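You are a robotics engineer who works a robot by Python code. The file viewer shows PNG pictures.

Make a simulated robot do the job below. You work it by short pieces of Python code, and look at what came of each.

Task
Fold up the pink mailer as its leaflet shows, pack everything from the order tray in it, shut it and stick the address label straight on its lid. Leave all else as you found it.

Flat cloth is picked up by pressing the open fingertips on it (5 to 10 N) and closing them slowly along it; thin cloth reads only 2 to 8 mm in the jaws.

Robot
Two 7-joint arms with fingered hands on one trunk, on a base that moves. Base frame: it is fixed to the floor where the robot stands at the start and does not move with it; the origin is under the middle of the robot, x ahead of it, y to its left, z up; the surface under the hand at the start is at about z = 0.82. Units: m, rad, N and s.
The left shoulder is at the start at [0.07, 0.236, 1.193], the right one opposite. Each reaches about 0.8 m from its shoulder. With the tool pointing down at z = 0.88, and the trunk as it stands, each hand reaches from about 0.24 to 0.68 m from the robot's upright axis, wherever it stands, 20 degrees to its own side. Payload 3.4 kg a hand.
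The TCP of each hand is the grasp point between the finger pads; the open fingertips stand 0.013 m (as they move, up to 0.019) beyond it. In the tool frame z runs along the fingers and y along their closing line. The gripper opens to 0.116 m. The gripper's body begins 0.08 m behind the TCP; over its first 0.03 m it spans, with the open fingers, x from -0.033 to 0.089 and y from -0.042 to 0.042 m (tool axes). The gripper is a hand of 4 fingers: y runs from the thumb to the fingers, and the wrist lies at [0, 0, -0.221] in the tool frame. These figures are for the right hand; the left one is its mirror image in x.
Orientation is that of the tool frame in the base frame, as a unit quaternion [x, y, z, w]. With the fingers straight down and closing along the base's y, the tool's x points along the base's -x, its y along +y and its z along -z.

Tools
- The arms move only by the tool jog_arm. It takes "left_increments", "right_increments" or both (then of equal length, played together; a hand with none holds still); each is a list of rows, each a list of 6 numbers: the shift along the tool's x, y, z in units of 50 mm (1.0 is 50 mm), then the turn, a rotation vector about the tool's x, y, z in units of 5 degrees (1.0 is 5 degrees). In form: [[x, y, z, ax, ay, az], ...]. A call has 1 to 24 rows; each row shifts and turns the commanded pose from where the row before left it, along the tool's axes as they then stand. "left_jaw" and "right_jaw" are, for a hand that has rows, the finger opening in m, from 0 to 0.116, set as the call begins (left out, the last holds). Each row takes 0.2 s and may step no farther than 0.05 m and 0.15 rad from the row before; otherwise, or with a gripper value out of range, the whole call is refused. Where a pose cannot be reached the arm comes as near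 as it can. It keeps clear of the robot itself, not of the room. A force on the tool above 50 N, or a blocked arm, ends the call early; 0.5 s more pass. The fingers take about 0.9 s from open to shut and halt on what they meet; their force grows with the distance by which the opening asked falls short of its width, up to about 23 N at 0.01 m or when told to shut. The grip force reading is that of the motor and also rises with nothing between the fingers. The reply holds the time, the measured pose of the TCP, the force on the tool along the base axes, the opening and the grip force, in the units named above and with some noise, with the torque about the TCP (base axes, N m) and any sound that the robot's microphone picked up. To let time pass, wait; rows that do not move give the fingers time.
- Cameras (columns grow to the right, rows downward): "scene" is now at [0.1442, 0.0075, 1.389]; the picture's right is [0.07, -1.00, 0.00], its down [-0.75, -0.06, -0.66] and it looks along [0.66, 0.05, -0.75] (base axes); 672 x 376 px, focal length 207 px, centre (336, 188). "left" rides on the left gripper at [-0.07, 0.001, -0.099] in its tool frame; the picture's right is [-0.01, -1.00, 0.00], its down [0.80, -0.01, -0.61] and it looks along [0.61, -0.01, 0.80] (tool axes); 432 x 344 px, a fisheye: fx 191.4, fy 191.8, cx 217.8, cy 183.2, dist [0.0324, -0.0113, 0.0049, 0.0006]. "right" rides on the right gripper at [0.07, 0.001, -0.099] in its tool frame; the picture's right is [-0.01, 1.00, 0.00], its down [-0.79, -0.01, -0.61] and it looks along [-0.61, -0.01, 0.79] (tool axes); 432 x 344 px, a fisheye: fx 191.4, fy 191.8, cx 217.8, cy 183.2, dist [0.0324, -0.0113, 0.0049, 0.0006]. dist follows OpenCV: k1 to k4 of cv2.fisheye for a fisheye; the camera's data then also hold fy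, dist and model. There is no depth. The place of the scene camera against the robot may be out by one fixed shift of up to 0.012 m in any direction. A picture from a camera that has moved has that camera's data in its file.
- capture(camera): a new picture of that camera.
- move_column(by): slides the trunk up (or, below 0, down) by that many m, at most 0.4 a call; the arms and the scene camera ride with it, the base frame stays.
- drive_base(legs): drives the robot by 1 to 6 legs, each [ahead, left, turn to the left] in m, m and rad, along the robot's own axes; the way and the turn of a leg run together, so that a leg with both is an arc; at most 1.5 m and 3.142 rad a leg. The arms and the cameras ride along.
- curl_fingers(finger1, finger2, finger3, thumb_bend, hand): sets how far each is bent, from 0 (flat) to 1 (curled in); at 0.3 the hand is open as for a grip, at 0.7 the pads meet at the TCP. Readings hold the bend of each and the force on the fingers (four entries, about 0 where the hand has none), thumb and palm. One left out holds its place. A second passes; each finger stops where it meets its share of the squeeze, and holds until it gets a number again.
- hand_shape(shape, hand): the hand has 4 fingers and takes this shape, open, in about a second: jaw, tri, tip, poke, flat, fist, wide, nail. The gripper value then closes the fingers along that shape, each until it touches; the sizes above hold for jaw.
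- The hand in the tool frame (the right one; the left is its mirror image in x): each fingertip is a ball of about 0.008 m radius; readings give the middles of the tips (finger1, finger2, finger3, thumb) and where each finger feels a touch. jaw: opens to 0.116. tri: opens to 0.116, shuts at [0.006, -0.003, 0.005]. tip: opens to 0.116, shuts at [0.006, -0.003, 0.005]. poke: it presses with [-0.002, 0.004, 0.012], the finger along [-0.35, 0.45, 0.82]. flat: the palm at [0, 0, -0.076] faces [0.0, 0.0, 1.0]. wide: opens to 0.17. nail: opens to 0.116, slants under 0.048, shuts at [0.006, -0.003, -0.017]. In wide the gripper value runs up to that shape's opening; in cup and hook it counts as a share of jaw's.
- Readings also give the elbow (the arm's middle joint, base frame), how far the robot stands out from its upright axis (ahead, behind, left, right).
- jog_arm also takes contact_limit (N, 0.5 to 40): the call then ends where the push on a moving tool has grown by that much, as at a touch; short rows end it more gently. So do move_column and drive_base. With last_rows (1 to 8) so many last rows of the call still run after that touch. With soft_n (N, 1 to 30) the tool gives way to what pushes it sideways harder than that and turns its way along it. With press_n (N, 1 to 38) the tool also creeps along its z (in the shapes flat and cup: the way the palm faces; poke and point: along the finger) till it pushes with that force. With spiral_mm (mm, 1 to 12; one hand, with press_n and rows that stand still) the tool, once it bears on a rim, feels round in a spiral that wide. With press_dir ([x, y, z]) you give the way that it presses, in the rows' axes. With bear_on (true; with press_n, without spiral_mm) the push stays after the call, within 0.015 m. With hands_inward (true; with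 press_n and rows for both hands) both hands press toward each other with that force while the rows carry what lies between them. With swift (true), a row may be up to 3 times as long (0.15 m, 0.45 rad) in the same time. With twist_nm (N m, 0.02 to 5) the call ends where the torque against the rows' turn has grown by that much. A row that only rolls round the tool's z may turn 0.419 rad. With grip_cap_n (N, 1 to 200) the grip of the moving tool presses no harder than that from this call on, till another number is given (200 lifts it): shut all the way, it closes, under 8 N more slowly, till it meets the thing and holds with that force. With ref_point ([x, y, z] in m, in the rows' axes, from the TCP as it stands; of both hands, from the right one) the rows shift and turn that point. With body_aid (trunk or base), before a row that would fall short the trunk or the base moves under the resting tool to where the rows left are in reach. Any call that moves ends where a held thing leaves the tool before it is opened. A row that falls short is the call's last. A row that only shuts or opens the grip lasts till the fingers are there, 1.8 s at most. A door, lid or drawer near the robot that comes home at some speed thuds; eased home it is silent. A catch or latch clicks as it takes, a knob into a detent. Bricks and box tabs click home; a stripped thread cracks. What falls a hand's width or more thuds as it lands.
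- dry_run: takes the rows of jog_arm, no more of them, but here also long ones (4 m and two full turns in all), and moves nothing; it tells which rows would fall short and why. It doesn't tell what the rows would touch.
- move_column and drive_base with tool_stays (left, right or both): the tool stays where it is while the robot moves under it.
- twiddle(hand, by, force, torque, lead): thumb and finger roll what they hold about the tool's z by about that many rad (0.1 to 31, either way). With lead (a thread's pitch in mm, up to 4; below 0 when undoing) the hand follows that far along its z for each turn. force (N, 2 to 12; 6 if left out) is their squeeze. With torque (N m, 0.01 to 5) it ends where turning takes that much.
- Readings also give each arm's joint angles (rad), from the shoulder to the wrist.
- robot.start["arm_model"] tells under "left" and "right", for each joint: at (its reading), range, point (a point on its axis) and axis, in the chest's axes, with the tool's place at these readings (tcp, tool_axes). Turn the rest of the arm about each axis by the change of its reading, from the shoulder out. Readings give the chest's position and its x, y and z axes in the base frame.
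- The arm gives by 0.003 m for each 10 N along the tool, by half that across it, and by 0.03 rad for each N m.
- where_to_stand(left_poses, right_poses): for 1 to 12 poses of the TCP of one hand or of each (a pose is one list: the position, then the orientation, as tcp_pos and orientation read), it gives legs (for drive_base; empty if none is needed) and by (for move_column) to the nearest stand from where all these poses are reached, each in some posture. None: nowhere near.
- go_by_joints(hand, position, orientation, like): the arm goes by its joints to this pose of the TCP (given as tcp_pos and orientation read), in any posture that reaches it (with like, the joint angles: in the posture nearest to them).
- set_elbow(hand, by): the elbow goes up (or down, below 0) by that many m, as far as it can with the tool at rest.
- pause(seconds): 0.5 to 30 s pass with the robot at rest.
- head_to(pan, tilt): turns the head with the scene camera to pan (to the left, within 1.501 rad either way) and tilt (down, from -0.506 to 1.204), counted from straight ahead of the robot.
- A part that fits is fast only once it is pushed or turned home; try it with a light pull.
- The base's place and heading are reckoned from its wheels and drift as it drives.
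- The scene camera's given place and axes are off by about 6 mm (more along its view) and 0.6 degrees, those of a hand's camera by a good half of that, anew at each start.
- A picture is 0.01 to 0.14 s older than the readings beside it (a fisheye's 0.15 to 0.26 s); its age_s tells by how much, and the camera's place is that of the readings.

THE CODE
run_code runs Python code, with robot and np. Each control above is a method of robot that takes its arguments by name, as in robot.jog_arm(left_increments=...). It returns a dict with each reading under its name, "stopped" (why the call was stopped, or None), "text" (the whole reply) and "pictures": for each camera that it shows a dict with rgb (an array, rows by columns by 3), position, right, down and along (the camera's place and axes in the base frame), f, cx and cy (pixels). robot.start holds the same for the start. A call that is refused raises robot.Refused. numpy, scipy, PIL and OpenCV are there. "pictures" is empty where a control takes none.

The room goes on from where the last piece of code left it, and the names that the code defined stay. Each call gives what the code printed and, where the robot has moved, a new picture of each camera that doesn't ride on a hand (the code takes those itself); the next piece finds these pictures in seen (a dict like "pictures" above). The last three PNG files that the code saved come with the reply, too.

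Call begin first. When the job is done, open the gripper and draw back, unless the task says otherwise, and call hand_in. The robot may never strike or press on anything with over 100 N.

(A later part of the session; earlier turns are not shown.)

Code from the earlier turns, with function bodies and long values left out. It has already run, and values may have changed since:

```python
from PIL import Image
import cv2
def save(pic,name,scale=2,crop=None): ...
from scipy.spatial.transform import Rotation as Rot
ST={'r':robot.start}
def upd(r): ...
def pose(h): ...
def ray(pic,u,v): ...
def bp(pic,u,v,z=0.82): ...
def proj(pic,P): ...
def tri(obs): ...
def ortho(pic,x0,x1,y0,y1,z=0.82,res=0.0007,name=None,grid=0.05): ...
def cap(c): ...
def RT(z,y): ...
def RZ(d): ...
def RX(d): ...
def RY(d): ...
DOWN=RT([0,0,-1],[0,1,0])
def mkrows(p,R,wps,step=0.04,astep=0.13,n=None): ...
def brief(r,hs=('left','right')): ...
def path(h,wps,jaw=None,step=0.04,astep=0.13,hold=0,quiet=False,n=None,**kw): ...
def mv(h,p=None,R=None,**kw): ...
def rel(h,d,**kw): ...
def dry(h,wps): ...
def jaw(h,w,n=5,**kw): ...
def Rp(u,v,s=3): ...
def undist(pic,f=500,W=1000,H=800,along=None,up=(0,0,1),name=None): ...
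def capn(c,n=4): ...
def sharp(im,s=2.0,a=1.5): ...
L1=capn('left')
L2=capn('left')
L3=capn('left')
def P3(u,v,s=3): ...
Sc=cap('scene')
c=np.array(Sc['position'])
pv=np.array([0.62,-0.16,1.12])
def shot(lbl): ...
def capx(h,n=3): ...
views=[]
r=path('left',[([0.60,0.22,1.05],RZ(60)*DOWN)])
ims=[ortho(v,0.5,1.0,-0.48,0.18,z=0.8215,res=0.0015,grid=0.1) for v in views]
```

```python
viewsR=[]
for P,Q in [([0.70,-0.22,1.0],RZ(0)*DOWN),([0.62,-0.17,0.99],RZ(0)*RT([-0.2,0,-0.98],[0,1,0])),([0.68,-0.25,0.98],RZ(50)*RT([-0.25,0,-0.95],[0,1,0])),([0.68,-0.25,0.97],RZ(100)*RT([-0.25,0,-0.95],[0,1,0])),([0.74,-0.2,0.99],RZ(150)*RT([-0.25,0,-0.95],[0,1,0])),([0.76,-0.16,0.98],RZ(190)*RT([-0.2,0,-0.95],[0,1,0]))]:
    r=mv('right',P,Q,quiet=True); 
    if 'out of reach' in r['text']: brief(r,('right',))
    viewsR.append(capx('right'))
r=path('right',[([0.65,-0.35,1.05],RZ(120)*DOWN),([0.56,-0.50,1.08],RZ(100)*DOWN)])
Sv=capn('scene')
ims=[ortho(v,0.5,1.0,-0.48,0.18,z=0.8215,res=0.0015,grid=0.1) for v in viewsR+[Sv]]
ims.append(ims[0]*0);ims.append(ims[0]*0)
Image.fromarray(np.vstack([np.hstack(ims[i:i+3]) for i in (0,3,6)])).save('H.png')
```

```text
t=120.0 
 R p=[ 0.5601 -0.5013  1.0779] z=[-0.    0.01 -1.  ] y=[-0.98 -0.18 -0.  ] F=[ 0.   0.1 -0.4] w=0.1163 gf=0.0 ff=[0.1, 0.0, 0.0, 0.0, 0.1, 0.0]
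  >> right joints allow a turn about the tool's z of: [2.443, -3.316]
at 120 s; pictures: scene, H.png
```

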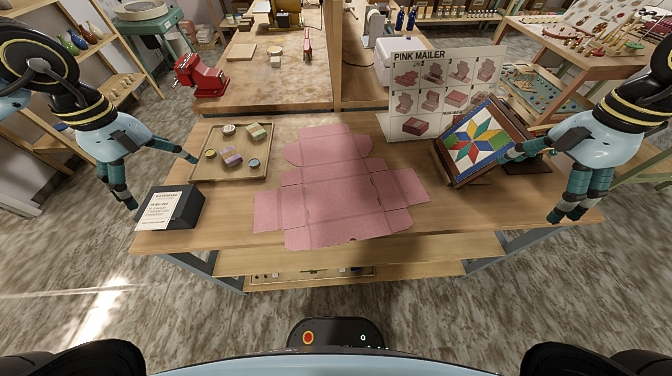

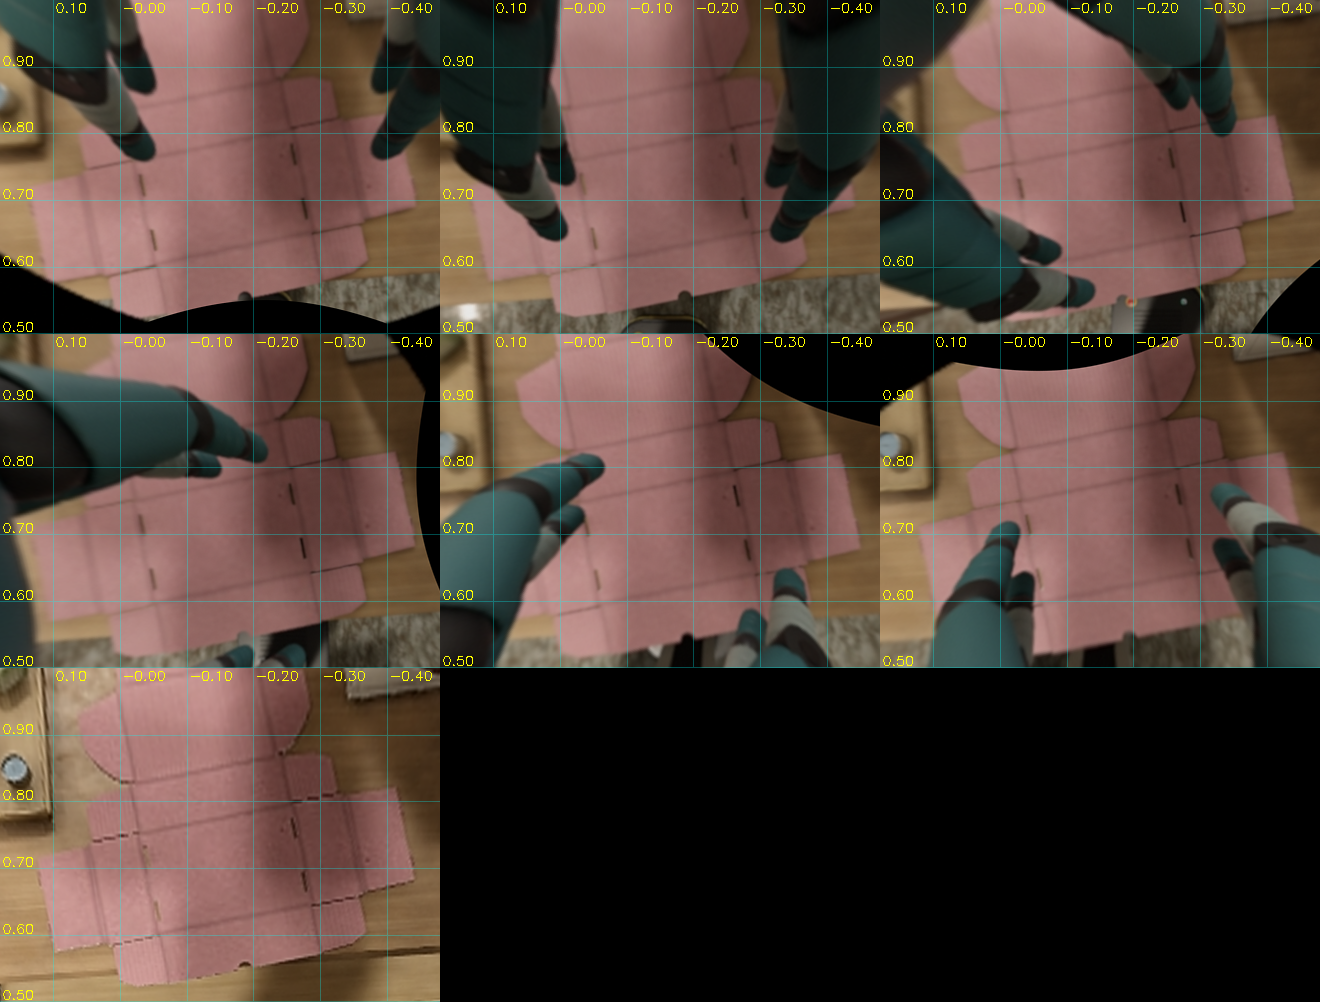

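```python
from scipy.optimize import least_squares
ZM=0.8215
keys=[(0.722,-0.037),(0.643,-0.054),(0.768,-0.260),(0.688,-0.276),(0.605,-0.055),(0.760,-0.024),(0.807,-0.254),(0.652,-0.289),(0.577,0.10),(0.715,0.128),(0.826,-0.412),(0.688,-0.44),(0.836,-0.017),(0.88,-0.235),(0.59,0.018),(0.82,-0.33),(0.74,0.05),(0.665,-0.36),(0.875,-0.31),(0.80,0.055),(0.935,0.07)]
Sv['cam']='scene'
allv=views+viewsR+[Sv]
def patch(pic,c,hw,res=0.0005,z=ZM):
    n=int(hw/res); g=np.arange(-n,n+1)*res
    X,Y=np.meshgrid(c[0]+g,c[1]+g,indexing='ij'); uv=proj(pic,np.stack([X,Y,np.full_like(X,z)],-1)).astype(np.float32)
    im=cv2.remap(pic['rgb'],uv[...,0],uv[...,1],cv2.INTER_CUBIC).astype(np.float32)
    bad=((im[...,1]>im[...,0]*0.95)|(im.sum(-1)<40)).mean()
    g=np.log(im[...,0]+im[...,2]*1.5+20); g=cv2.GaussianBlur(g,(0,0),3)-cv2.GaussianBlur(g,(0,0),12)
    return g,bad
obs=[]
for ki,c in enumerate(keys):
    good=[i for i,v in enumerate(allv) if patch(v,c,0.028)[1]<0.01]
    if len(good)<3: continue
    best=None
    for ref in good[:6]:
        T,_=patch(allv[ref],c,0.022); res=[]
        for i in good:
            I,_=patch(allv[i],c,0.040); m=cv2.matchTemplate(I,T,cv2.TM_CCOEFF_NORMED); a,b=np.unravel_index(m.argmax(),m.shape)
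            if m.max()>0.7: res.append((i,(a-(m.shape[0]-1)/2)*0.0005,(b-(m.shape[1]-1)/2)*0.0005,m.max()))
        if best is None or len(res)>len(best): best=res
    if len(best)>=3:
        for i,dx,dy,s in best: obs.append((ki,i,proj(allv[i],np.array([c[0]+dx,c[1]+dy,ZM]))))
    print(ki,len(good),len(best),end=' | ')
def corr(pic,par):
    p=dict(pic); B=np.stack([pic['right'],pic['down'],pic['along']],1)
    B2=B@Rot.from_rotvec(par[3:6]).as_matrix(); p['position']=np.array(pic['position'])+B@par[:3]
    p['right'],p['down'],p['along']=B2[:,0],B2[:,1],B2[:,2]; return p
ci={'left':0,'right':1,'scene':2}
def resid(x,prior=True):
    cs=[corr(v,x[6*ci[v['cam']]:6*ci[v['cam']]+6]) for v in allv]; K=x[18:].reshape(-1,2)
    out=[(bp(cs[i],uv[0],uv[1],ZM)[:2]-np.array(keys[ki])-K[ki])/0.001 for ki,i,uv in obs]
    out=np.concatenate(out)
    if not prior: return out
    sg=np.array([0.004]*3+[0.008]*3+[0.004]*3+[0.008]*3+[0.007]*3+[0.012]*3)
    return np.concatenate([out,x[:18]/sg,x[18:]/0.05])
x0=np.zeros(18+2*len(keys)); sol=least_squares(resid,x0,loss='soft_l1',x_scale=0.01)
print(); print(sol.x[:18].reshape(3,6)); e=resid(sol.x,False).reshape(-1,2); print('rms',np.sqrt((e**2).mean()),np.median(np.abs(e)),len(obs))
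for i in range(len(allv)):
    m=[j for j,o in enumerate(obs) if o[1]==i]; print(i,allv[i]['cam'],len(m),e[m].mean(0).round(1),e[m].std(0).round(1))
```

```text
0 11 11 | 1 12 12 | 2 13 13 | 3 12 12 | 4 12 12 | 5 9 9 | 6 13 13 | 7 11 11 | 8 6 6 | 9 8 8 | 10 6 6 | 11 6 6 | 12 5 5 | 13 10 10 | 14 10 10 | 15 8 8 | 16 7 7 | 17 7 7 | 18 9 9 | 19 8 6 | 20 5 3 | 
[[ 0.001   0.0022  0.0025 -0.0071  0.0061 -0.0028]
 [-0.0018 -0.0059  0.0025 -0.0019 -0.0048 -0.0058]
 [ 0.0025 -0.0001 -0.0011  0.0019 -0.0018 -0.0087]]
rms 0.8966110997410346 0.4064055717219127 184
0 left 13 [-0.5  0.1] [0.3 0.5]
1 left 11 [ 0.3 -0.7] [0.4 0.4]
2 left 14 [-0.1  0.4] [0.3 0.4]
3 left 12 [-0.5  0.2] [0.4 0.2]
4 left 14 [0.3 0. ] [0.3 0.4]
5 left 13 [ 0.2 -0.6] [0.3 0.3]
6 left 12 [-0.5  0. ] [0.8 0.7]
7 right 15 [ 0.6 -0.6] [0.3 0.5]
8 right 10 [-0.2  0.8] [0.3 0.8]
9 right 11 [-0.8 -0.1] [0.4 0.7]
10 right 14 [0.1 0.8] [0.3 1.2]
11 right 13 [ 0.  -0.4] [0.4 0.4]
12 right 13 [0.5 0.4] [0.3 0.5]
13 scene 19 [-0.5 -0.1] [2.5 1.1]
at 120 s; pictures: none, as the robot has not moved
```

```python
CAL={k:sol.x[6*i:6*i+6].copy() for k,i in ci.items()}
def cap(c):
    p=corr(robot.capture(camera=c)['pictures'][c],CAL[c]); p['cam']=c; return p
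cv_=[corr(v,CAL[v['cam']]) for v in allv]
MF={'o':np.array([0.701,-0.1545,ZM]),'a':11.6}
def M(u,v,w=0.0):
    return MF['o']+RZ(MF['a']).apply([u,v,w])
def Minv(p): return RZ(-MF['a']).apply(np.array(p)-MF['o'])
def MR(R): return RZ(MF['a'])*R
def orthoM(pic,u0,u1,v0,v1,w=0,res=0.0005):
    us=np.arange(u1,u0,-res); vs=np.arange(v1,v0,-res); U,V=np.meshgrid(us,vs,indexing='ij')
    P=MF['o']+RZ(MF['a']).apply(np.stack([U,V,np.full_like(U,w)],-1).reshape(-1,3)).reshape(U.shape+(3,))
    uv=proj(pic,P).astype(np.float32); return cv2.remap(pic['rgb'],uv[...,0],uv[...,1],cv2.INTER_CUBIC)
def gridM(im,u0,u1,v0,v1,res,g=0.05):
    im=np.ascontiguousarray(im); ov=im.copy()
    for gx in np.arange(np.ceil(u0/g)*g,u1,g):
        i=int(round((u1-gx)/res)); cv2.line(ov,(0,i),(im.shape[1],i),(0,255,255),1)
        for q in (im,ov): cv2.putText(q,'%.2f'%gx,(2,i-2),0,0.45,(255,255,0),1)
    for gy in np.arange(np.ceil(v0/g)*g,v1,g):
        j=int(round((v1-gy)/res)); cv2.line(ov,(j,0),(j,im.shape[0]),(0,255,255),1)
        for q in (im,ov): cv2.putText(q,'%.2f'%gy,(j+2,12),0,0.45,(255,255,0),1)
    return cv2.addWeighted(im,0.75,ov,0.25,0)
bx=(-0.2,0.42,-0.32,0.32)
acc=0;wt=0
for v in cv_[:7]+[corr(L1,CAL['left'])]:
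    im=orthoM(v,*bx).astype(float); bad=((im[...,1]>im[...,0]*0.9)|(im.sum(-1)<60)).astype(np.uint8)
    bad=cv2.dilate(cv2.morphologyEx(bad,cv2.MORPH_OPEN,np.ones((5,5))),np.ones((41,41))); w=cv2.GaussianBlur(1.0-bad,(0,0),8)**4+1e-6
    acc=acc+im*w[...,None]; wt=wt+w
mos=(acc/wt[...,None]).astype(np.uint8)
Image.fromarray(gridM(sharp(mos,4,1.5),*bx,0.0005)).save('O.png')
```

```text
at 120 s; pictures: O.png
```

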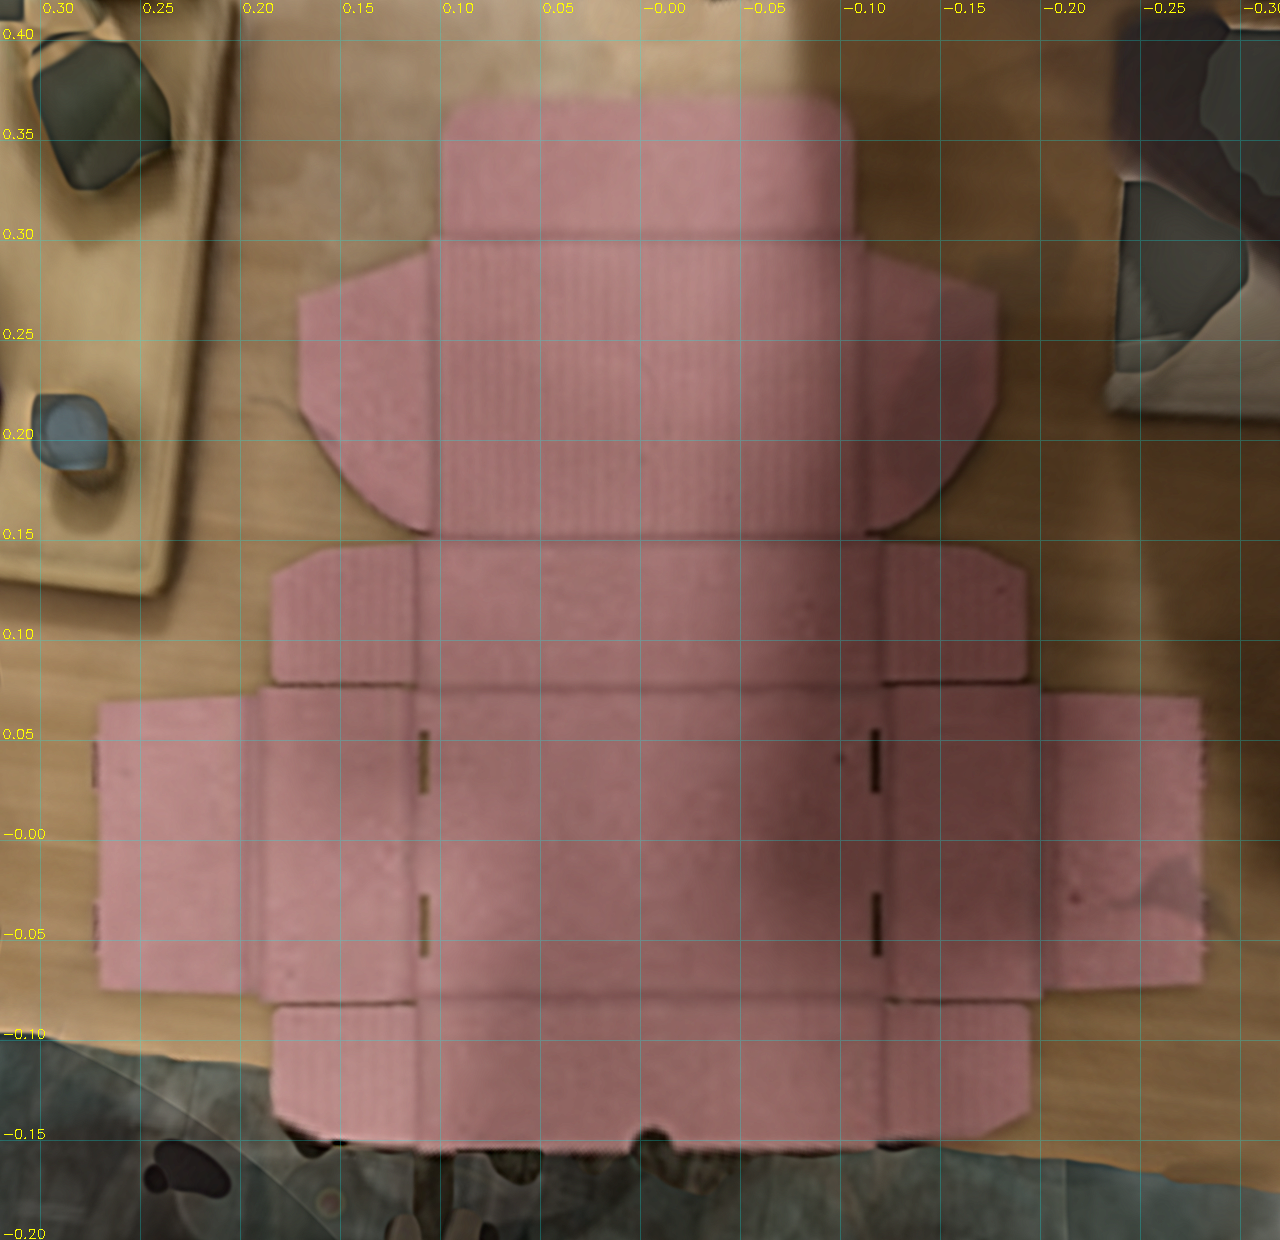

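```python
MF['o']=M(-0.001,-0.0052); MF['a']=11.85
def tips(h):
    p,R=pose(h); return p+R.apply(np.array(ST['r'][h+'_fingertips']))
def tipsM(h): return np.array([Minv(t) for t in tips(h)])
def tool(yaw,lean_u=0,lean_v=0):
    # lean_u>0: the fingers point toward +u ; lean_v>0: they point toward +v
    return RZ(MF['a'])*RX(lean_v)*RY(-lean_u)*RZ(yaw)*DOWN
def at(P,R,off): return np.array(P)-R.apply(off)
def press(h,N,n=5,**kw):
    r=upd(robot.jog_arm(**{h+'_increments':[[0.]*6]*n},press_n=N,**kw)); brief(r,(h,)); return r
r=mv('right',M(0,-0.03,0.10),tool(90),jaw=0.03)
r=mv('right',M(0,-0.03,0.025),tool(90))
r=mv('right',M(0,-0.03,0.0),None,contact_limit=2,step=0.005)
r=press('right',8,bear_on=True); print(tipsM('right'))
upd(robot.hand_shape(shape='nail',hand='left'))
Rn=tool(0,0,-10)
r=mv('left',at(M(0,0.292,0.08),Rn,[0,0.025,-0.015]),Rn,jaw=0.04)
r=mv('left',at(M(0,0.292,0.022),Rn,[0,0.025,-0.015]),Rn); print(tipsM('left'),r['left_fingertips'])
save(capn('left'),'L.png',3); save(capn('right'),'R.png',2)
```

```text
t=122.7 
 R p=[ 0.7084 -0.1889  0.922 ] z=[ 0. -0. -1.] y=[-0.98 -0.2   0.  ] F=[ 0.  -0.9  0.3] w=0.0289 gf=0.0 ff=[0.0, 0.1, 0.1, 0.0, 0.1, 0.0]
  >> right joints allow a turn about the tool's z of: [2.094, -3.84]
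t=124.1 
 R p=[ 0.7085 -0.1895  0.8472] z=[ 0. -0. -1.] y=[-0.98 -0.2  -0.  ] F=[-1.1 -0.5  0.3] w=0.0289 gf=0.1 ff=[0.0, 0.0, 0.0, 0.0, 0.0, 0.0]
  >> right joints allow a turn about the tool's z of: [2.094, -3.84]
t=125.5 STOPPED: stopped in row 4 (right hand): the force on the tool changed by as much as was asked; the commanded pose now lies on the row's line, as far along as the tool got 
 R p=[ 0.7079 -0.1875  0.8377] z=[ 0. -0. -1.] y=[-0.98 -0.2  -0.  ] F=[ 0.5 -0.1  0.9] w=0.0290 gf=0.2 ff=[0.0, 0.1, 0.0, 0.0, 0.1, 0.0]
  >> right joints allow a turn about the tool's z of: [2.094, -3.84]
  >> stopped in row 4 (right hand): the force on the tool changed by as much as was asked; the commanded pose now lies on the row's line, as far along as the tool got
t=126.6 
 R p=[ 0.7069 -0.1882  0.8369] z=[-0. -0. -1.] y=[-0.98 -0.2   0.  ] F=[-0.9 -0.6  8. ] w=0.0309 gf=0.1 ff=[3.5, 3.3, 0.0, 0.0, 1.6, 0.1]
  >> right joints allow a turn about the tool's z of: [2.094, -3.84]
[[-0.0236 -0.0483  0.0108]
 [-0.0237 -0.0097  0.0109]
 [ 0.0228 -0.0096  0.0115]
 [ 0.023  -0.0481  0.0103]]
t=130.3 
 L p=[0.6465 0.1006 0.8931] z=[ 0.04 -0.17 -0.98] y=[-0.2   0.96 -0.18] F=[-0.2 -0.8 -0.7] w=0.0397 gf=0.0 ff=[0.1, 0.0, 0.0, 0.1, 0.1, 0.1]
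  >> left joints allow a turn about the tool's z of: [2.269, -3.491]
t=131.5 
 L p=[0.6481 0.0981 0.8328] z=[ 0.04 -0.17 -0.99] y=[-0.2   0.96 -0.17] F=[ 0.5 -0.1  0.1] w=0.0397 gf=0.0 ff=[0.1, 0.0, 0.0, 0.0, 0.1, 0.0]
  >> left joints allow a turn about the tool's z of: [2.269, -3.491]
[[ 0.0193  0.291   0.0219]
 [-0.0177  0.2913  0.0233]
 [-0.0178  0.2402  0.0308]
 [ 0.0203  0.24    0.0318]] [[-0.0181, 0.0255, -0.0152], [0.0189, 0.0255, -0.0166], [0.0189, -0.0261, -0.0153], [-0.0192, -0.0264, -0.0162]]
at 132 s; pictures: scene, L.png, R.png
```

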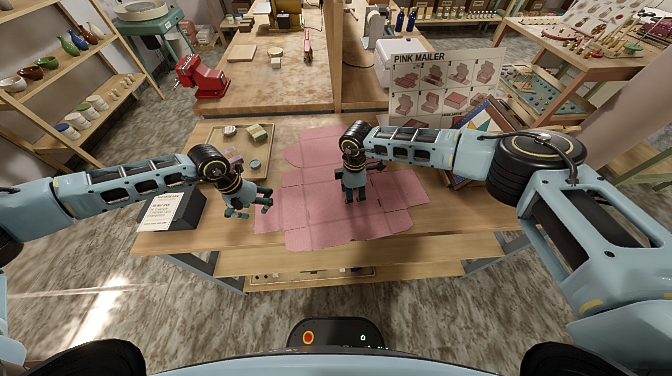

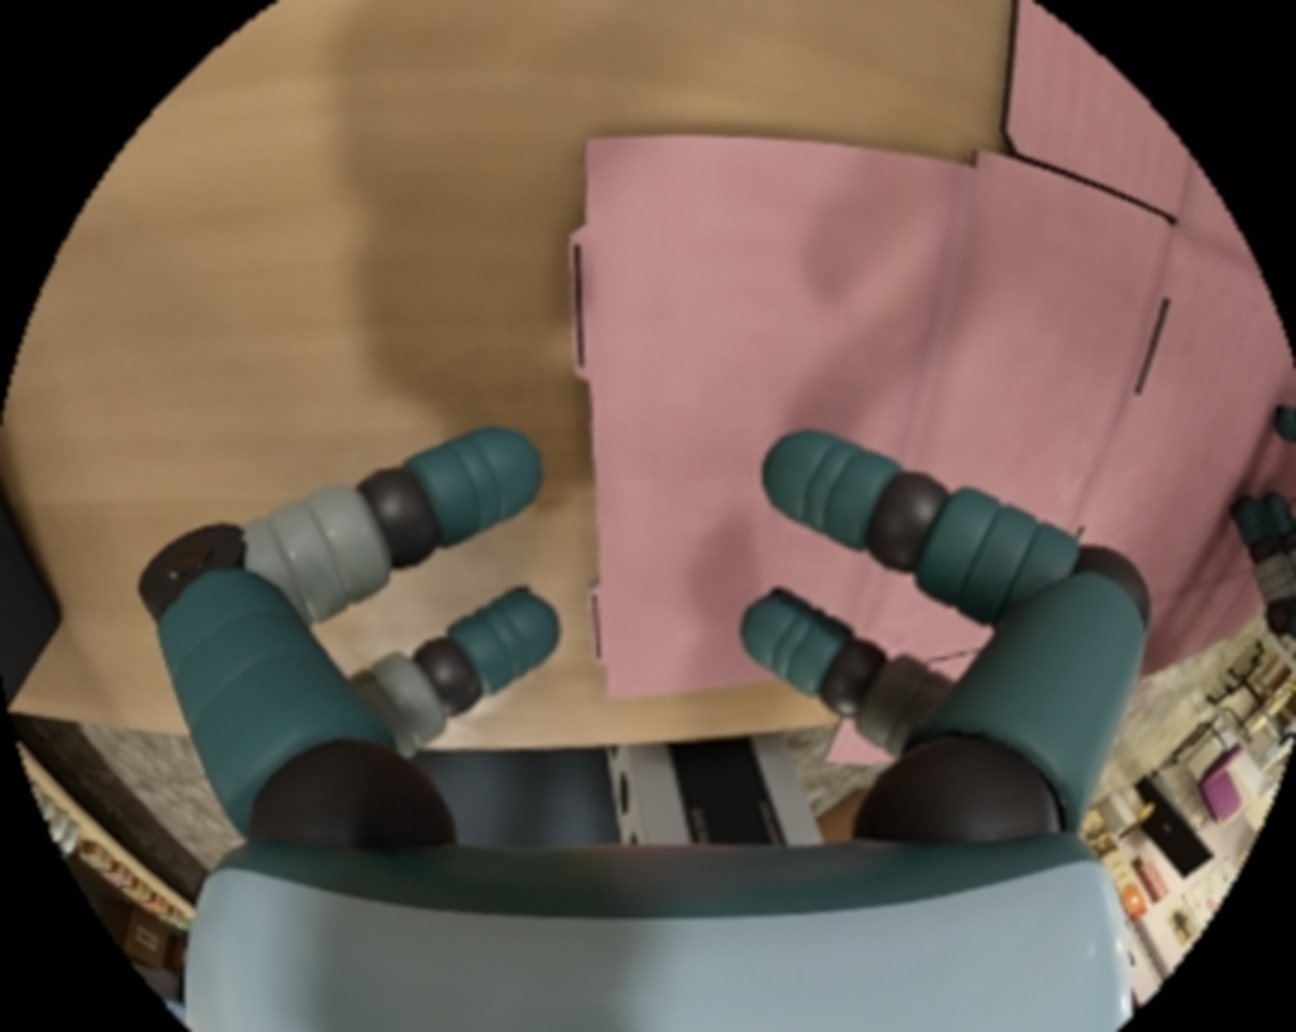

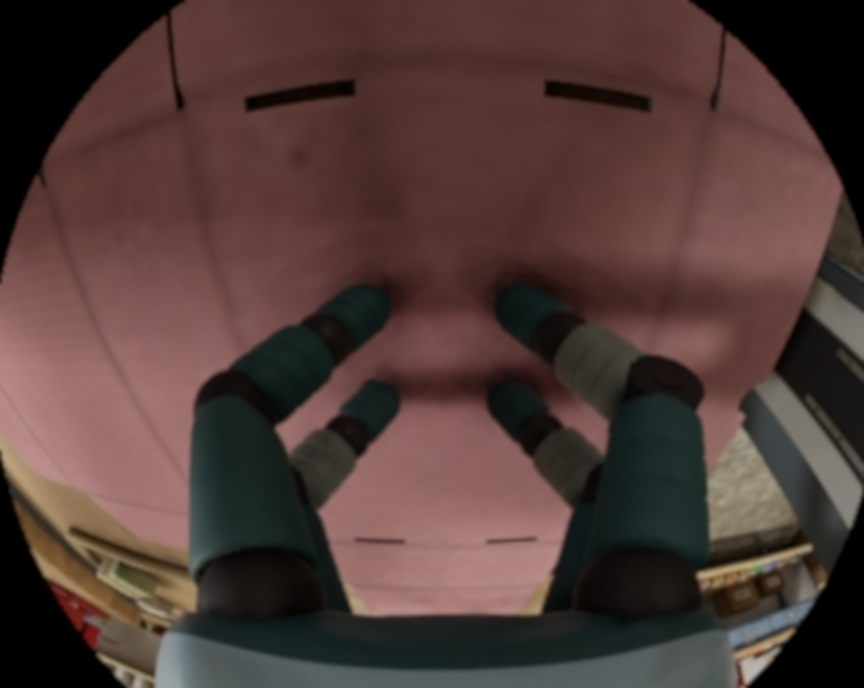

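```python
r=rel('left',[0,0,-0.025],contact_limit=1.5,step=0.004); print(tipsM('left'))
r=press('left',2.5,n=4); print(tipsM('left'))
def dM(u,v,w=0): return RZ(MF['a']).apply([u,v,w])
for k in range(4):
    r=rel('left',dM(0,-0.004),step=0.002,press_n=2.5,hold=2); print(tipsM('left')[:2], r['right_ft_force'])
save(capn('left'),'L.png',5,(80,30,340,250))
```

```text
t=133.2 STOPPED: stopped in row 6 (left hand): the force on the tool changed by as much as was asked; the commanded pose now lies on the row's line, as far along as the tool got 
 L p=[0.6471 0.0982 0.8177] z=[ 0.04 -0.17 -0.99] y=[-0.2   0.96 -0.17] F=[-0.1  0.7  0.7] w=0.0397 gf=0.1 ff=[0.2, 0.2, 0.0, 0.0, 0.0, 0.1]
  >> left joints allow a turn about the tool's z of: [2.269, -3.491]
  >> stopped in row 6 (left hand): the force on the tool changed by as much as was asked; the commanded pose now lies on the row's line, as far along as the tool got
[[ 0.0183  0.2913  0.0068]
 [-0.0187  0.2916  0.0082]
 [-0.0188  0.2405  0.0157]
 [ 0.0193  0.2403  0.0167]]
t=134.6 
 L p=[0.6473 0.0982 0.8173] z=[ 0.03 -0.16 -0.99] y=[-0.2   0.97 -0.17] F=[0.  0.3 2.5] w=0.0393 gf=0.1 ff=[0.7, 2.0, 0.0, 0.0, 0.0, 0.0]
  >> left joints allow a turn about the tool's z of: [2.269, -3.491]
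[[ 0.0185  0.2912  0.0065]
 [-0.0185  0.2915  0.0079]
 [-0.0186  0.2404  0.0153]
 [ 0.0195  0.2402  0.0162]]
t=135.6 
 L p=[0.6483 0.0952 0.818 ] z=[ 0.03 -0.16 -0.99] y=[-0.2   0.96 -0.17] F=[0.1 1.3 3.8] w=0.0398 gf=0.0 ff=[1.4, 1.6, 0.0, 0.1, 0.1, 0.1]
  >> left joints allow a turn about the tool's z of: [2.443, -3.491]
[[ 0.0194  0.2893  0.0076]
 [-0.0178  0.2898  0.008 ]] [-0.4, 1.1, 7.5]
t=137.0 
 L p=[0.6494 0.0898 0.8184] z=[ 0.03 -0.17 -0.99] y=[-0.2   0.96 -0.17] F=[0.4 0.3 1.4] w=0.0399 gf=0.2 ff=[0.9, 1.1, 0.0, 0.0, 0.0, 0.0]
  >> left joints allow a turn about the tool's z of: [2.443, -3.491]
[[ 0.0203  0.283   0.0068]
 [-0.0184  0.2844  0.0065]] [-0.5, -0.2, 8.4]
t=138.3 
 L p=[0.651  0.0867 0.8169] z=[ 0.03 -0.17 -0.99] y=[-0.2   0.96 -0.17] F=[0.2 0.3 1.8] w=0.0396 gf=0.1 ff=[0.6, 0.7, 0.1, 0.1, 0.0, 0.0]
  >> left joints allow a turn about the tool's z of: [2.443, -3.491]
[[ 0.02    0.28    0.006 ]
 [-0.0177  0.2793  0.0063]] [-0.2, 1.4, 8.0]
t=139.5 
 L p=[0.6516 0.0847 0.8181] z=[ 0.04 -0.16 -0.99] y=[-0.2   0.96 -0.17] F=[-1.3  1.9  2.2] w=0.0400 gf=0.0 ff=[1.4, 2.1, 0.0, 0.0, 0.1, 0.0]
  >> left joints allow a turn about the tool's z of: [2.443, -3.491]
[[ 0.0207  0.279   0.0081]
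 [-0.0171  0.2792  0.0075]] [-0.6, -1.1, 7.6]
at 140 s; pictures: scene, L.png
```

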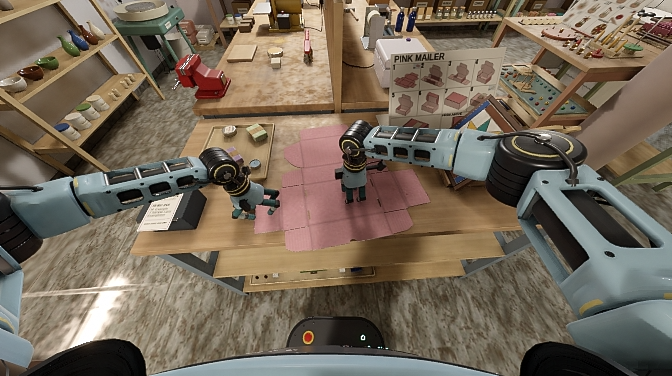

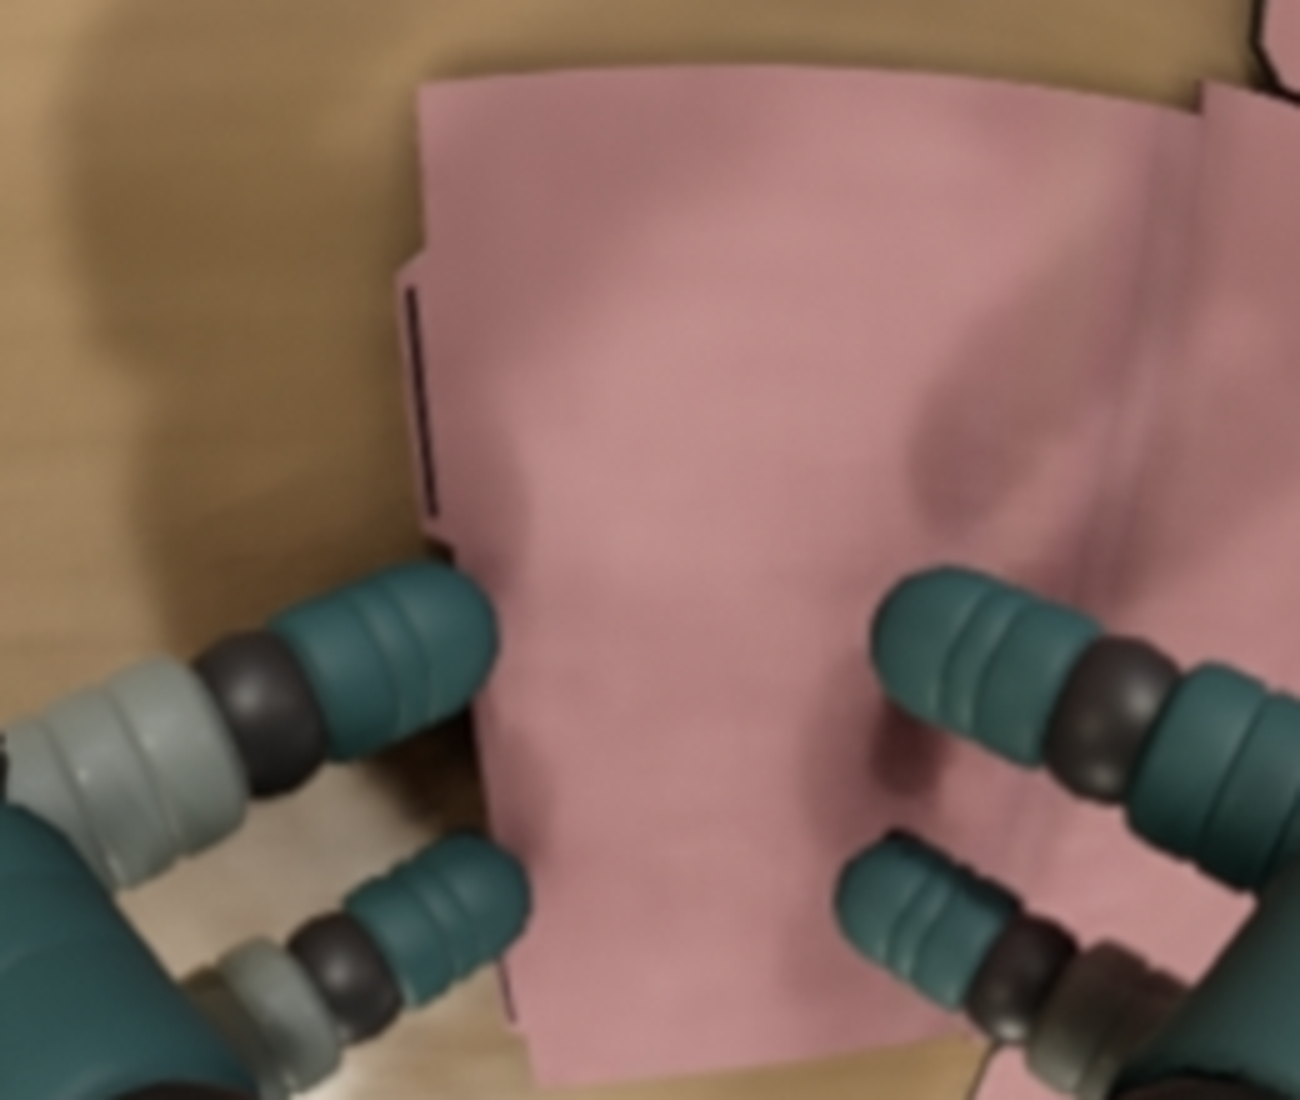

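```python
r=rel('left',dM(0,-0.002,0.012),step=0.003,hold=3); print(tipsM('left')[:2], r['right_ft_force'])
save(capn('left'),'L.png',4,(80,30,400,280))
```

```text
t=141.7 
 L p=[0.6513 0.0821 0.8305] z=[ 0.03 -0.16 -0.99] y=[-0.2   0.97 -0.17] F=[-1.2  2.9  0.6] w=0.0396 gf=0.1 ff=[1.0, 2.8, 0.0, 0.0, 0.1, 0.1]
  >> left joints allow a turn about the tool's z of: [2.443, -3.491]
[[ 0.0203  0.2744  0.0198]
 [-0.0183  0.275   0.02  ]] [0.0, -1.1, 8.4]
at 142 s; pictures: scene, L.png
```

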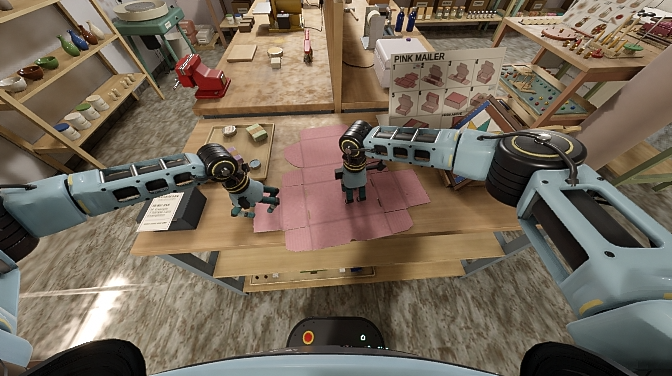

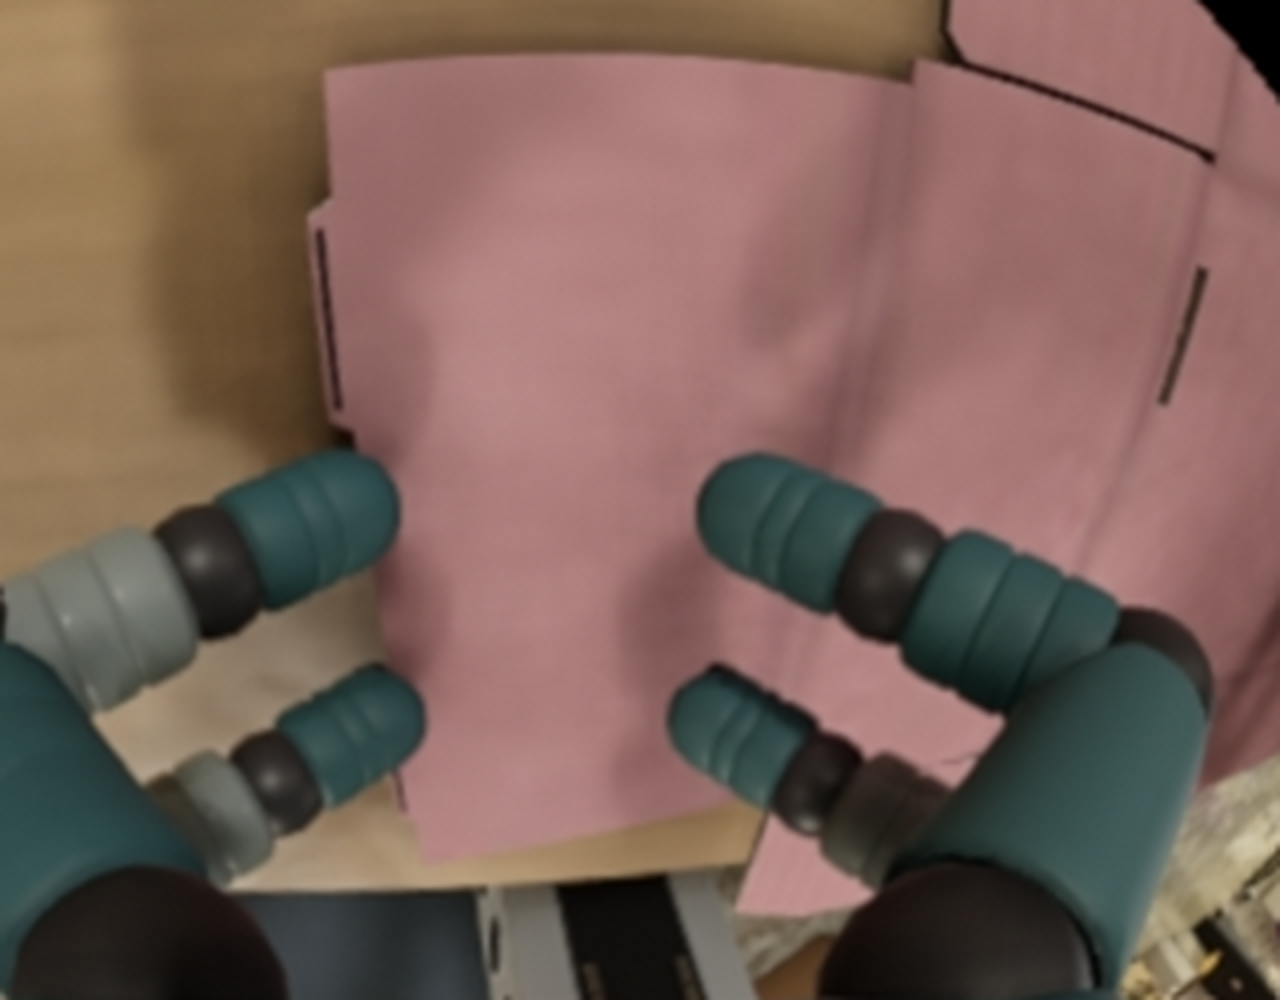

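```python
r=path('left',[(pose('left')[0]+dM(0,0.005,-0.009),None),(pose('left')[0]+dM(0,0.02,-0.009),None),(pose('left')[0]+dM(0,0.02,0.10),None)],step=0.01)
r=rel('right',[0,0,0.03])
r=mv('right',M(0.04,-0.06,0.04),tool(180),jaw=0.03)
r=mv('right',M(0.04,-0.06,0.022),None,quiet=True)
r=mv('right',M(0.04,-0.06,0.0),None,contact_limit=2,step=0.005)
r=press('right',10,bear_on=True); print(tipsM('right'))
OT=np.array([0,0.0255,-0.016])
Rn=tool(90,28,0)
dry('left',[(at(M(-0.175,0.06,0.08),Rn,OT),Rn),(at(M(-0.175,0.06,-0.008),Rn,OT),Rn)])
r=mv('left',at(M(-0.175,0.06,0.08),Rn,OT),Rn)
r=mv('left',at(M(-0.175,0.06,-0.008),Rn,OT),Rn,contact_limit=3); print(tipsM('left'))
save(capn('left'),'L.png',3)
```

```text
t=145.2 
 L p=[0.6472 0.1    0.9308] z=[ 0.03 -0.17 -0.99] y=[-0.2   0.96 -0.17] F=[ 0.2  0.2 -0.1] w=0.0394 gf=0.1 ff=[0.1, 0.0, 0.0, 0.1, 0.1, 0.1]
  >> left joints allow a turn about the tool's z of: [2.443, -3.491]
t=145.9 
 R p=[ 0.7085 -0.1897  0.8632] z=[ 0. -0. -1.] y=[-0.98 -0.21 -0.  ] F=[-0.4 -0.3 -0.4] w=0.0301 gf=0.1 ff=[0.0, 0.0, 0.0, 0.1, 0.0, 0.1]
  >> right joints allow a turn about the tool's z of: [2.094, -3.84]
t=149.2 
 R p=[ 0.7524 -0.2098  0.861 ] z=[ 0.  0. -1.] y=[ 0.2  -0.98 -0.  ] F=[ 0.1 -0.1  0.2] w=0.0299 gf=0.1 ff=[0.1, 0.0, 0.0, 0.1, 0.0, 0.0]
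  >> right joints allow a turn about the tool's z of: [3.84, -2.094]
t=151.1 STOPPED: stopped in row 4 (right hand): the force on the tool changed by as much as was asked; the commanded pose now lies on the row's line, as far along as the tool got 
 R p=[ 0.7527 -0.2097  0.8363] z=[ 0.  0. -1.] y=[ 0.2  -0.98 -0.  ] F=[0.5 0.4 0.7] w=0.0304 gf=0.0 ff=[0.3, 0.0, 0.1, 0.0, 0.1, 0.0]
  >> right joints allow a turn about the tool's z of: [3.84, -1.92]
  >> stopped in row 4 (right hand): the force on the tool changed by as much as was asked; the commanded pose now lies on the row's line, as far along as the tool got
t=152.4 
 R p=[ 0.7525 -0.2095  0.836 ] z=[ 0.  0. -1.] y=[ 0.2  -0.98 -0.  ] F=[-0.6 -0.6 11.3] w=0.0309 gf=0.0 ff=[3.4, 3.4, 4.9, 0.0, 0.0, 0.0]
  >> right joints allow a turn about the tool's z of: [3.84, -1.92]
[[ 0.0593 -0.0821  0.0094]
 [ 0.0207 -0.0815  0.0093]
 [ 0.0215 -0.0363  0.0101]
 [ 0.0586 -0.0363  0.01  ]]
every row is in reach
left fingertips at the last pose, as now bent (base frame): [[0.513, -0.12, 0.812], [0.521, -0.157, 0.812], [0.566, -0.147, 0.837], [0.558, -0.11, 0.837]]
t=156.4 
 L p=[ 0.5478 -0.1336  0.8988] z=[ 0.46  0.1  -0.88] y=[-0.86 -0.18 -0.47] F=[ 0.4  0.9 -0.8] w=0.0394 gf=0.0 ff=[0.1, 0.0, 0.0, 0.1, 0.0, 0.1]
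  >> left joints allow a turn about the tool's z of: [5.585, -1.222]
t=160.5 
 L p=[ 0.5472 -0.1298  0.8114] z=[ 0.46  0.1  -0.88] y=[-0.86 -0.18 -0.47] F=[-1.1  0.4 -0.9] w=0.0394 gf=0.0 ff=[0.1, 0.0, 0.0, 0.0, 0.1, 0.0]
  >> left joints allow a turn about the tool's z of: [4.014, -1.222]
[[-0.1739  0.0802 -0.0085]
 [-0.1745  0.0416 -0.0084]
 [-0.1286  0.042   0.0157]
 [-0.1287  0.0801  0.0166]]
at 161 s; pictures: scene, L.png
```

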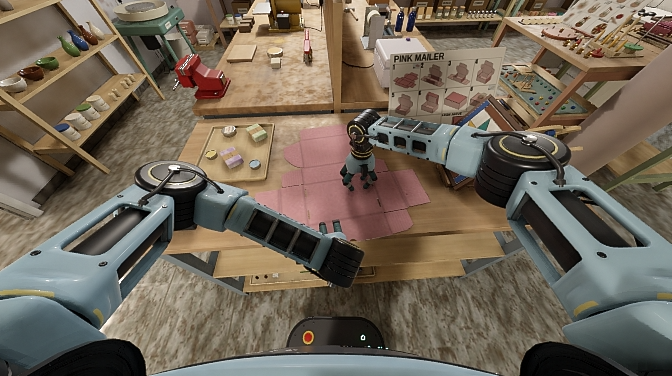

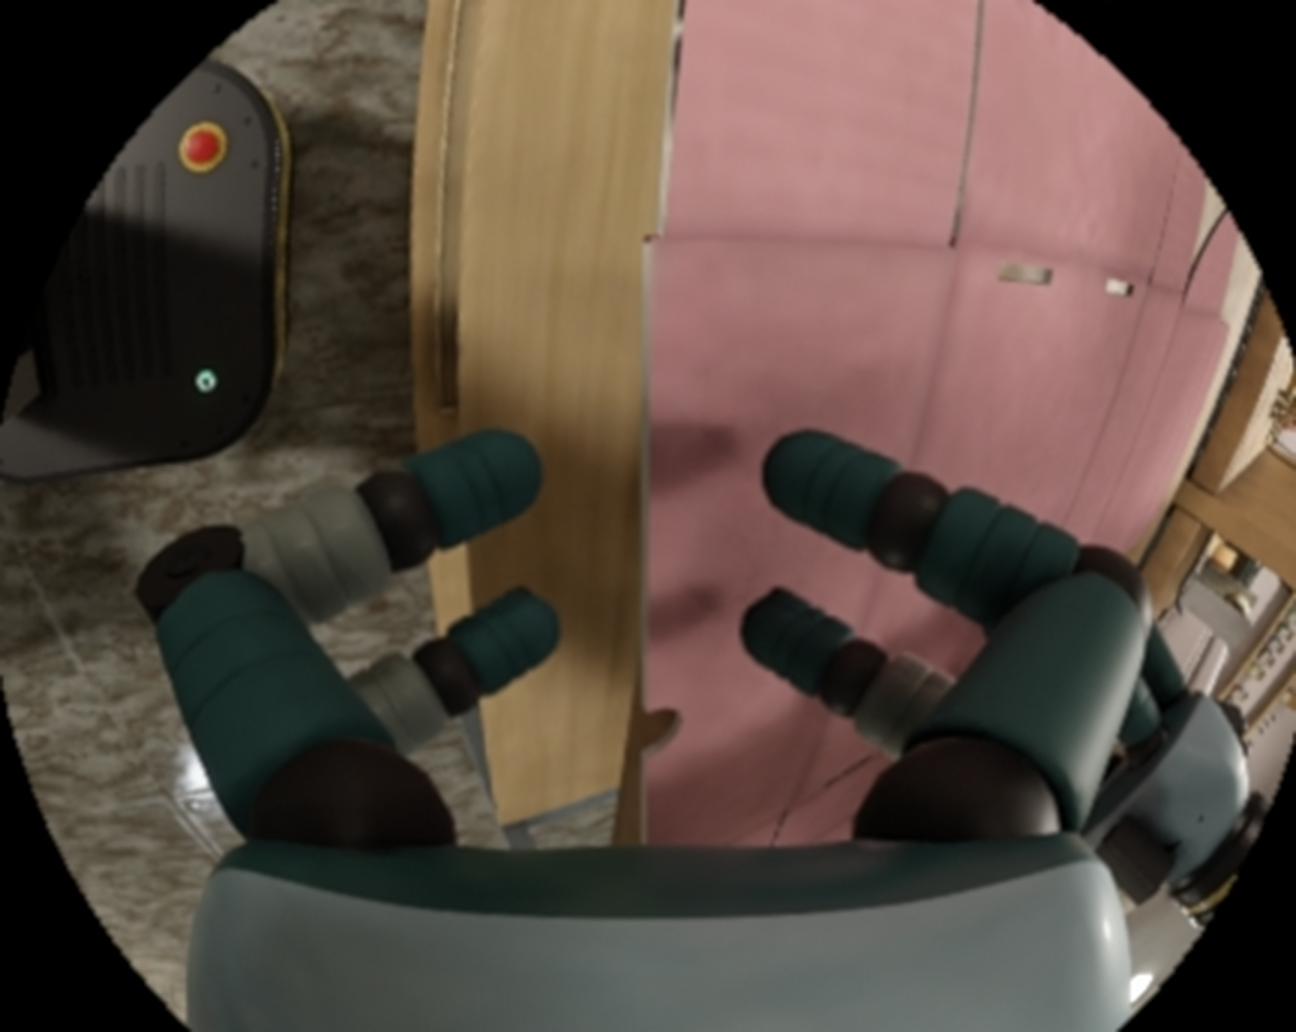

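```python
print(ST['r']['left_elbow'],ST['r']['left_joint angles'])
def front_pt(th,v,r=0.066,d=0.0105):
    t=np.radians(th); return M(-0.077-r*np.cos(t)-d*np.sin(t),v,r*np.sin(t)-d*np.cos(t))
def front_wp(th,v=0.06,r=0.066):
    Rn=tool(90,max(0,28-th*0.5),0); return (at(front_pt(th,v,r),Rn,OT),Rn)
r=path('left',[(at(M(-0.170,0.06,-0.012),tool(90,28),OT),None),(at(M(-0.150,0.06,-0.010),tool(90,28),OT),None)],step=0.008,contact_limit=4)
for a,b in [(0,30),(30,60),(60,90)]:
    r=path('left',[front_wp(t) for t in range(a+6,b+1,6)],hold=3); print(r['left_elbow'],r['right_ft_force'])
save(capn('left'),'L.png',3)
```

```text
[0.5223, 0.1276, 1.0973] [1.232, 0.215, -1.969, 2.018, -2.494, 1.6, 2.192]
t=162.2 
 L p=[ 0.5697 -0.1252  0.8097] z=[ 0.46  0.1  -0.88] y=[-0.86 -0.18 -0.47] F=[ 0.3  0.4 -0.1] w=0.0394 gf=0.1 ff=[0.3, 0.1, 0.1, 0.1, 0.0, 0.0]
  >> left joints allow a turn about the tool's z of: [4.189, -1.222]
t=164.0 
 L p=[ 0.5809 -0.1231  0.8352] z=[ 0.23  0.04 -0.97] y=[-0.95 -0.2  -0.23] F=[-4.4  0.8 -2.8] w=0.0398 gf=0.1 ff=[2.0, 2.3, 0.1, 0.1, 0.1, 0.0]
  >> left joints allow a turn about the tool's z of: [5.061, -1.745]
[0.5249, 0.1648, 1.1168] [4.5, 0.6, 10.8]
t=166.0 
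 L p=[ 0.5976 -0.1194  0.8568] z=[ 0. -0. -1.] y=[-0.98 -0.21  0.  ] F=[-3.   1.2 -2.5] w=0.0394 gf=0.1 ff=[1.6, 2.7, 0.0, 0.1, 0.0, 0.1]
  >> left joints allow a turn about the tool's z of: [4.538, -1.396]
[0.5259, 0.1728, 1.1273] [5.0, 0.4, 9.8]
t=167.7 
 L p=[ 0.6256 -0.1144  0.8706] z=[-0.  0. -1.] y=[-0.98 -0.21  0.  ] F=[-3.1  2.1 -3.3] w=0.0395 gf=0.2 ff=[0.9, 2.8, 0.0, 0.1, 0.0, 0.1]
  >> left joints allow a turn about the tool's z of: [4.538, -1.745]
[0.5249, 0.1712, 1.1382] [4.8, 0.6, 10.2]
at 168 s; pictures: scene, L.png
```

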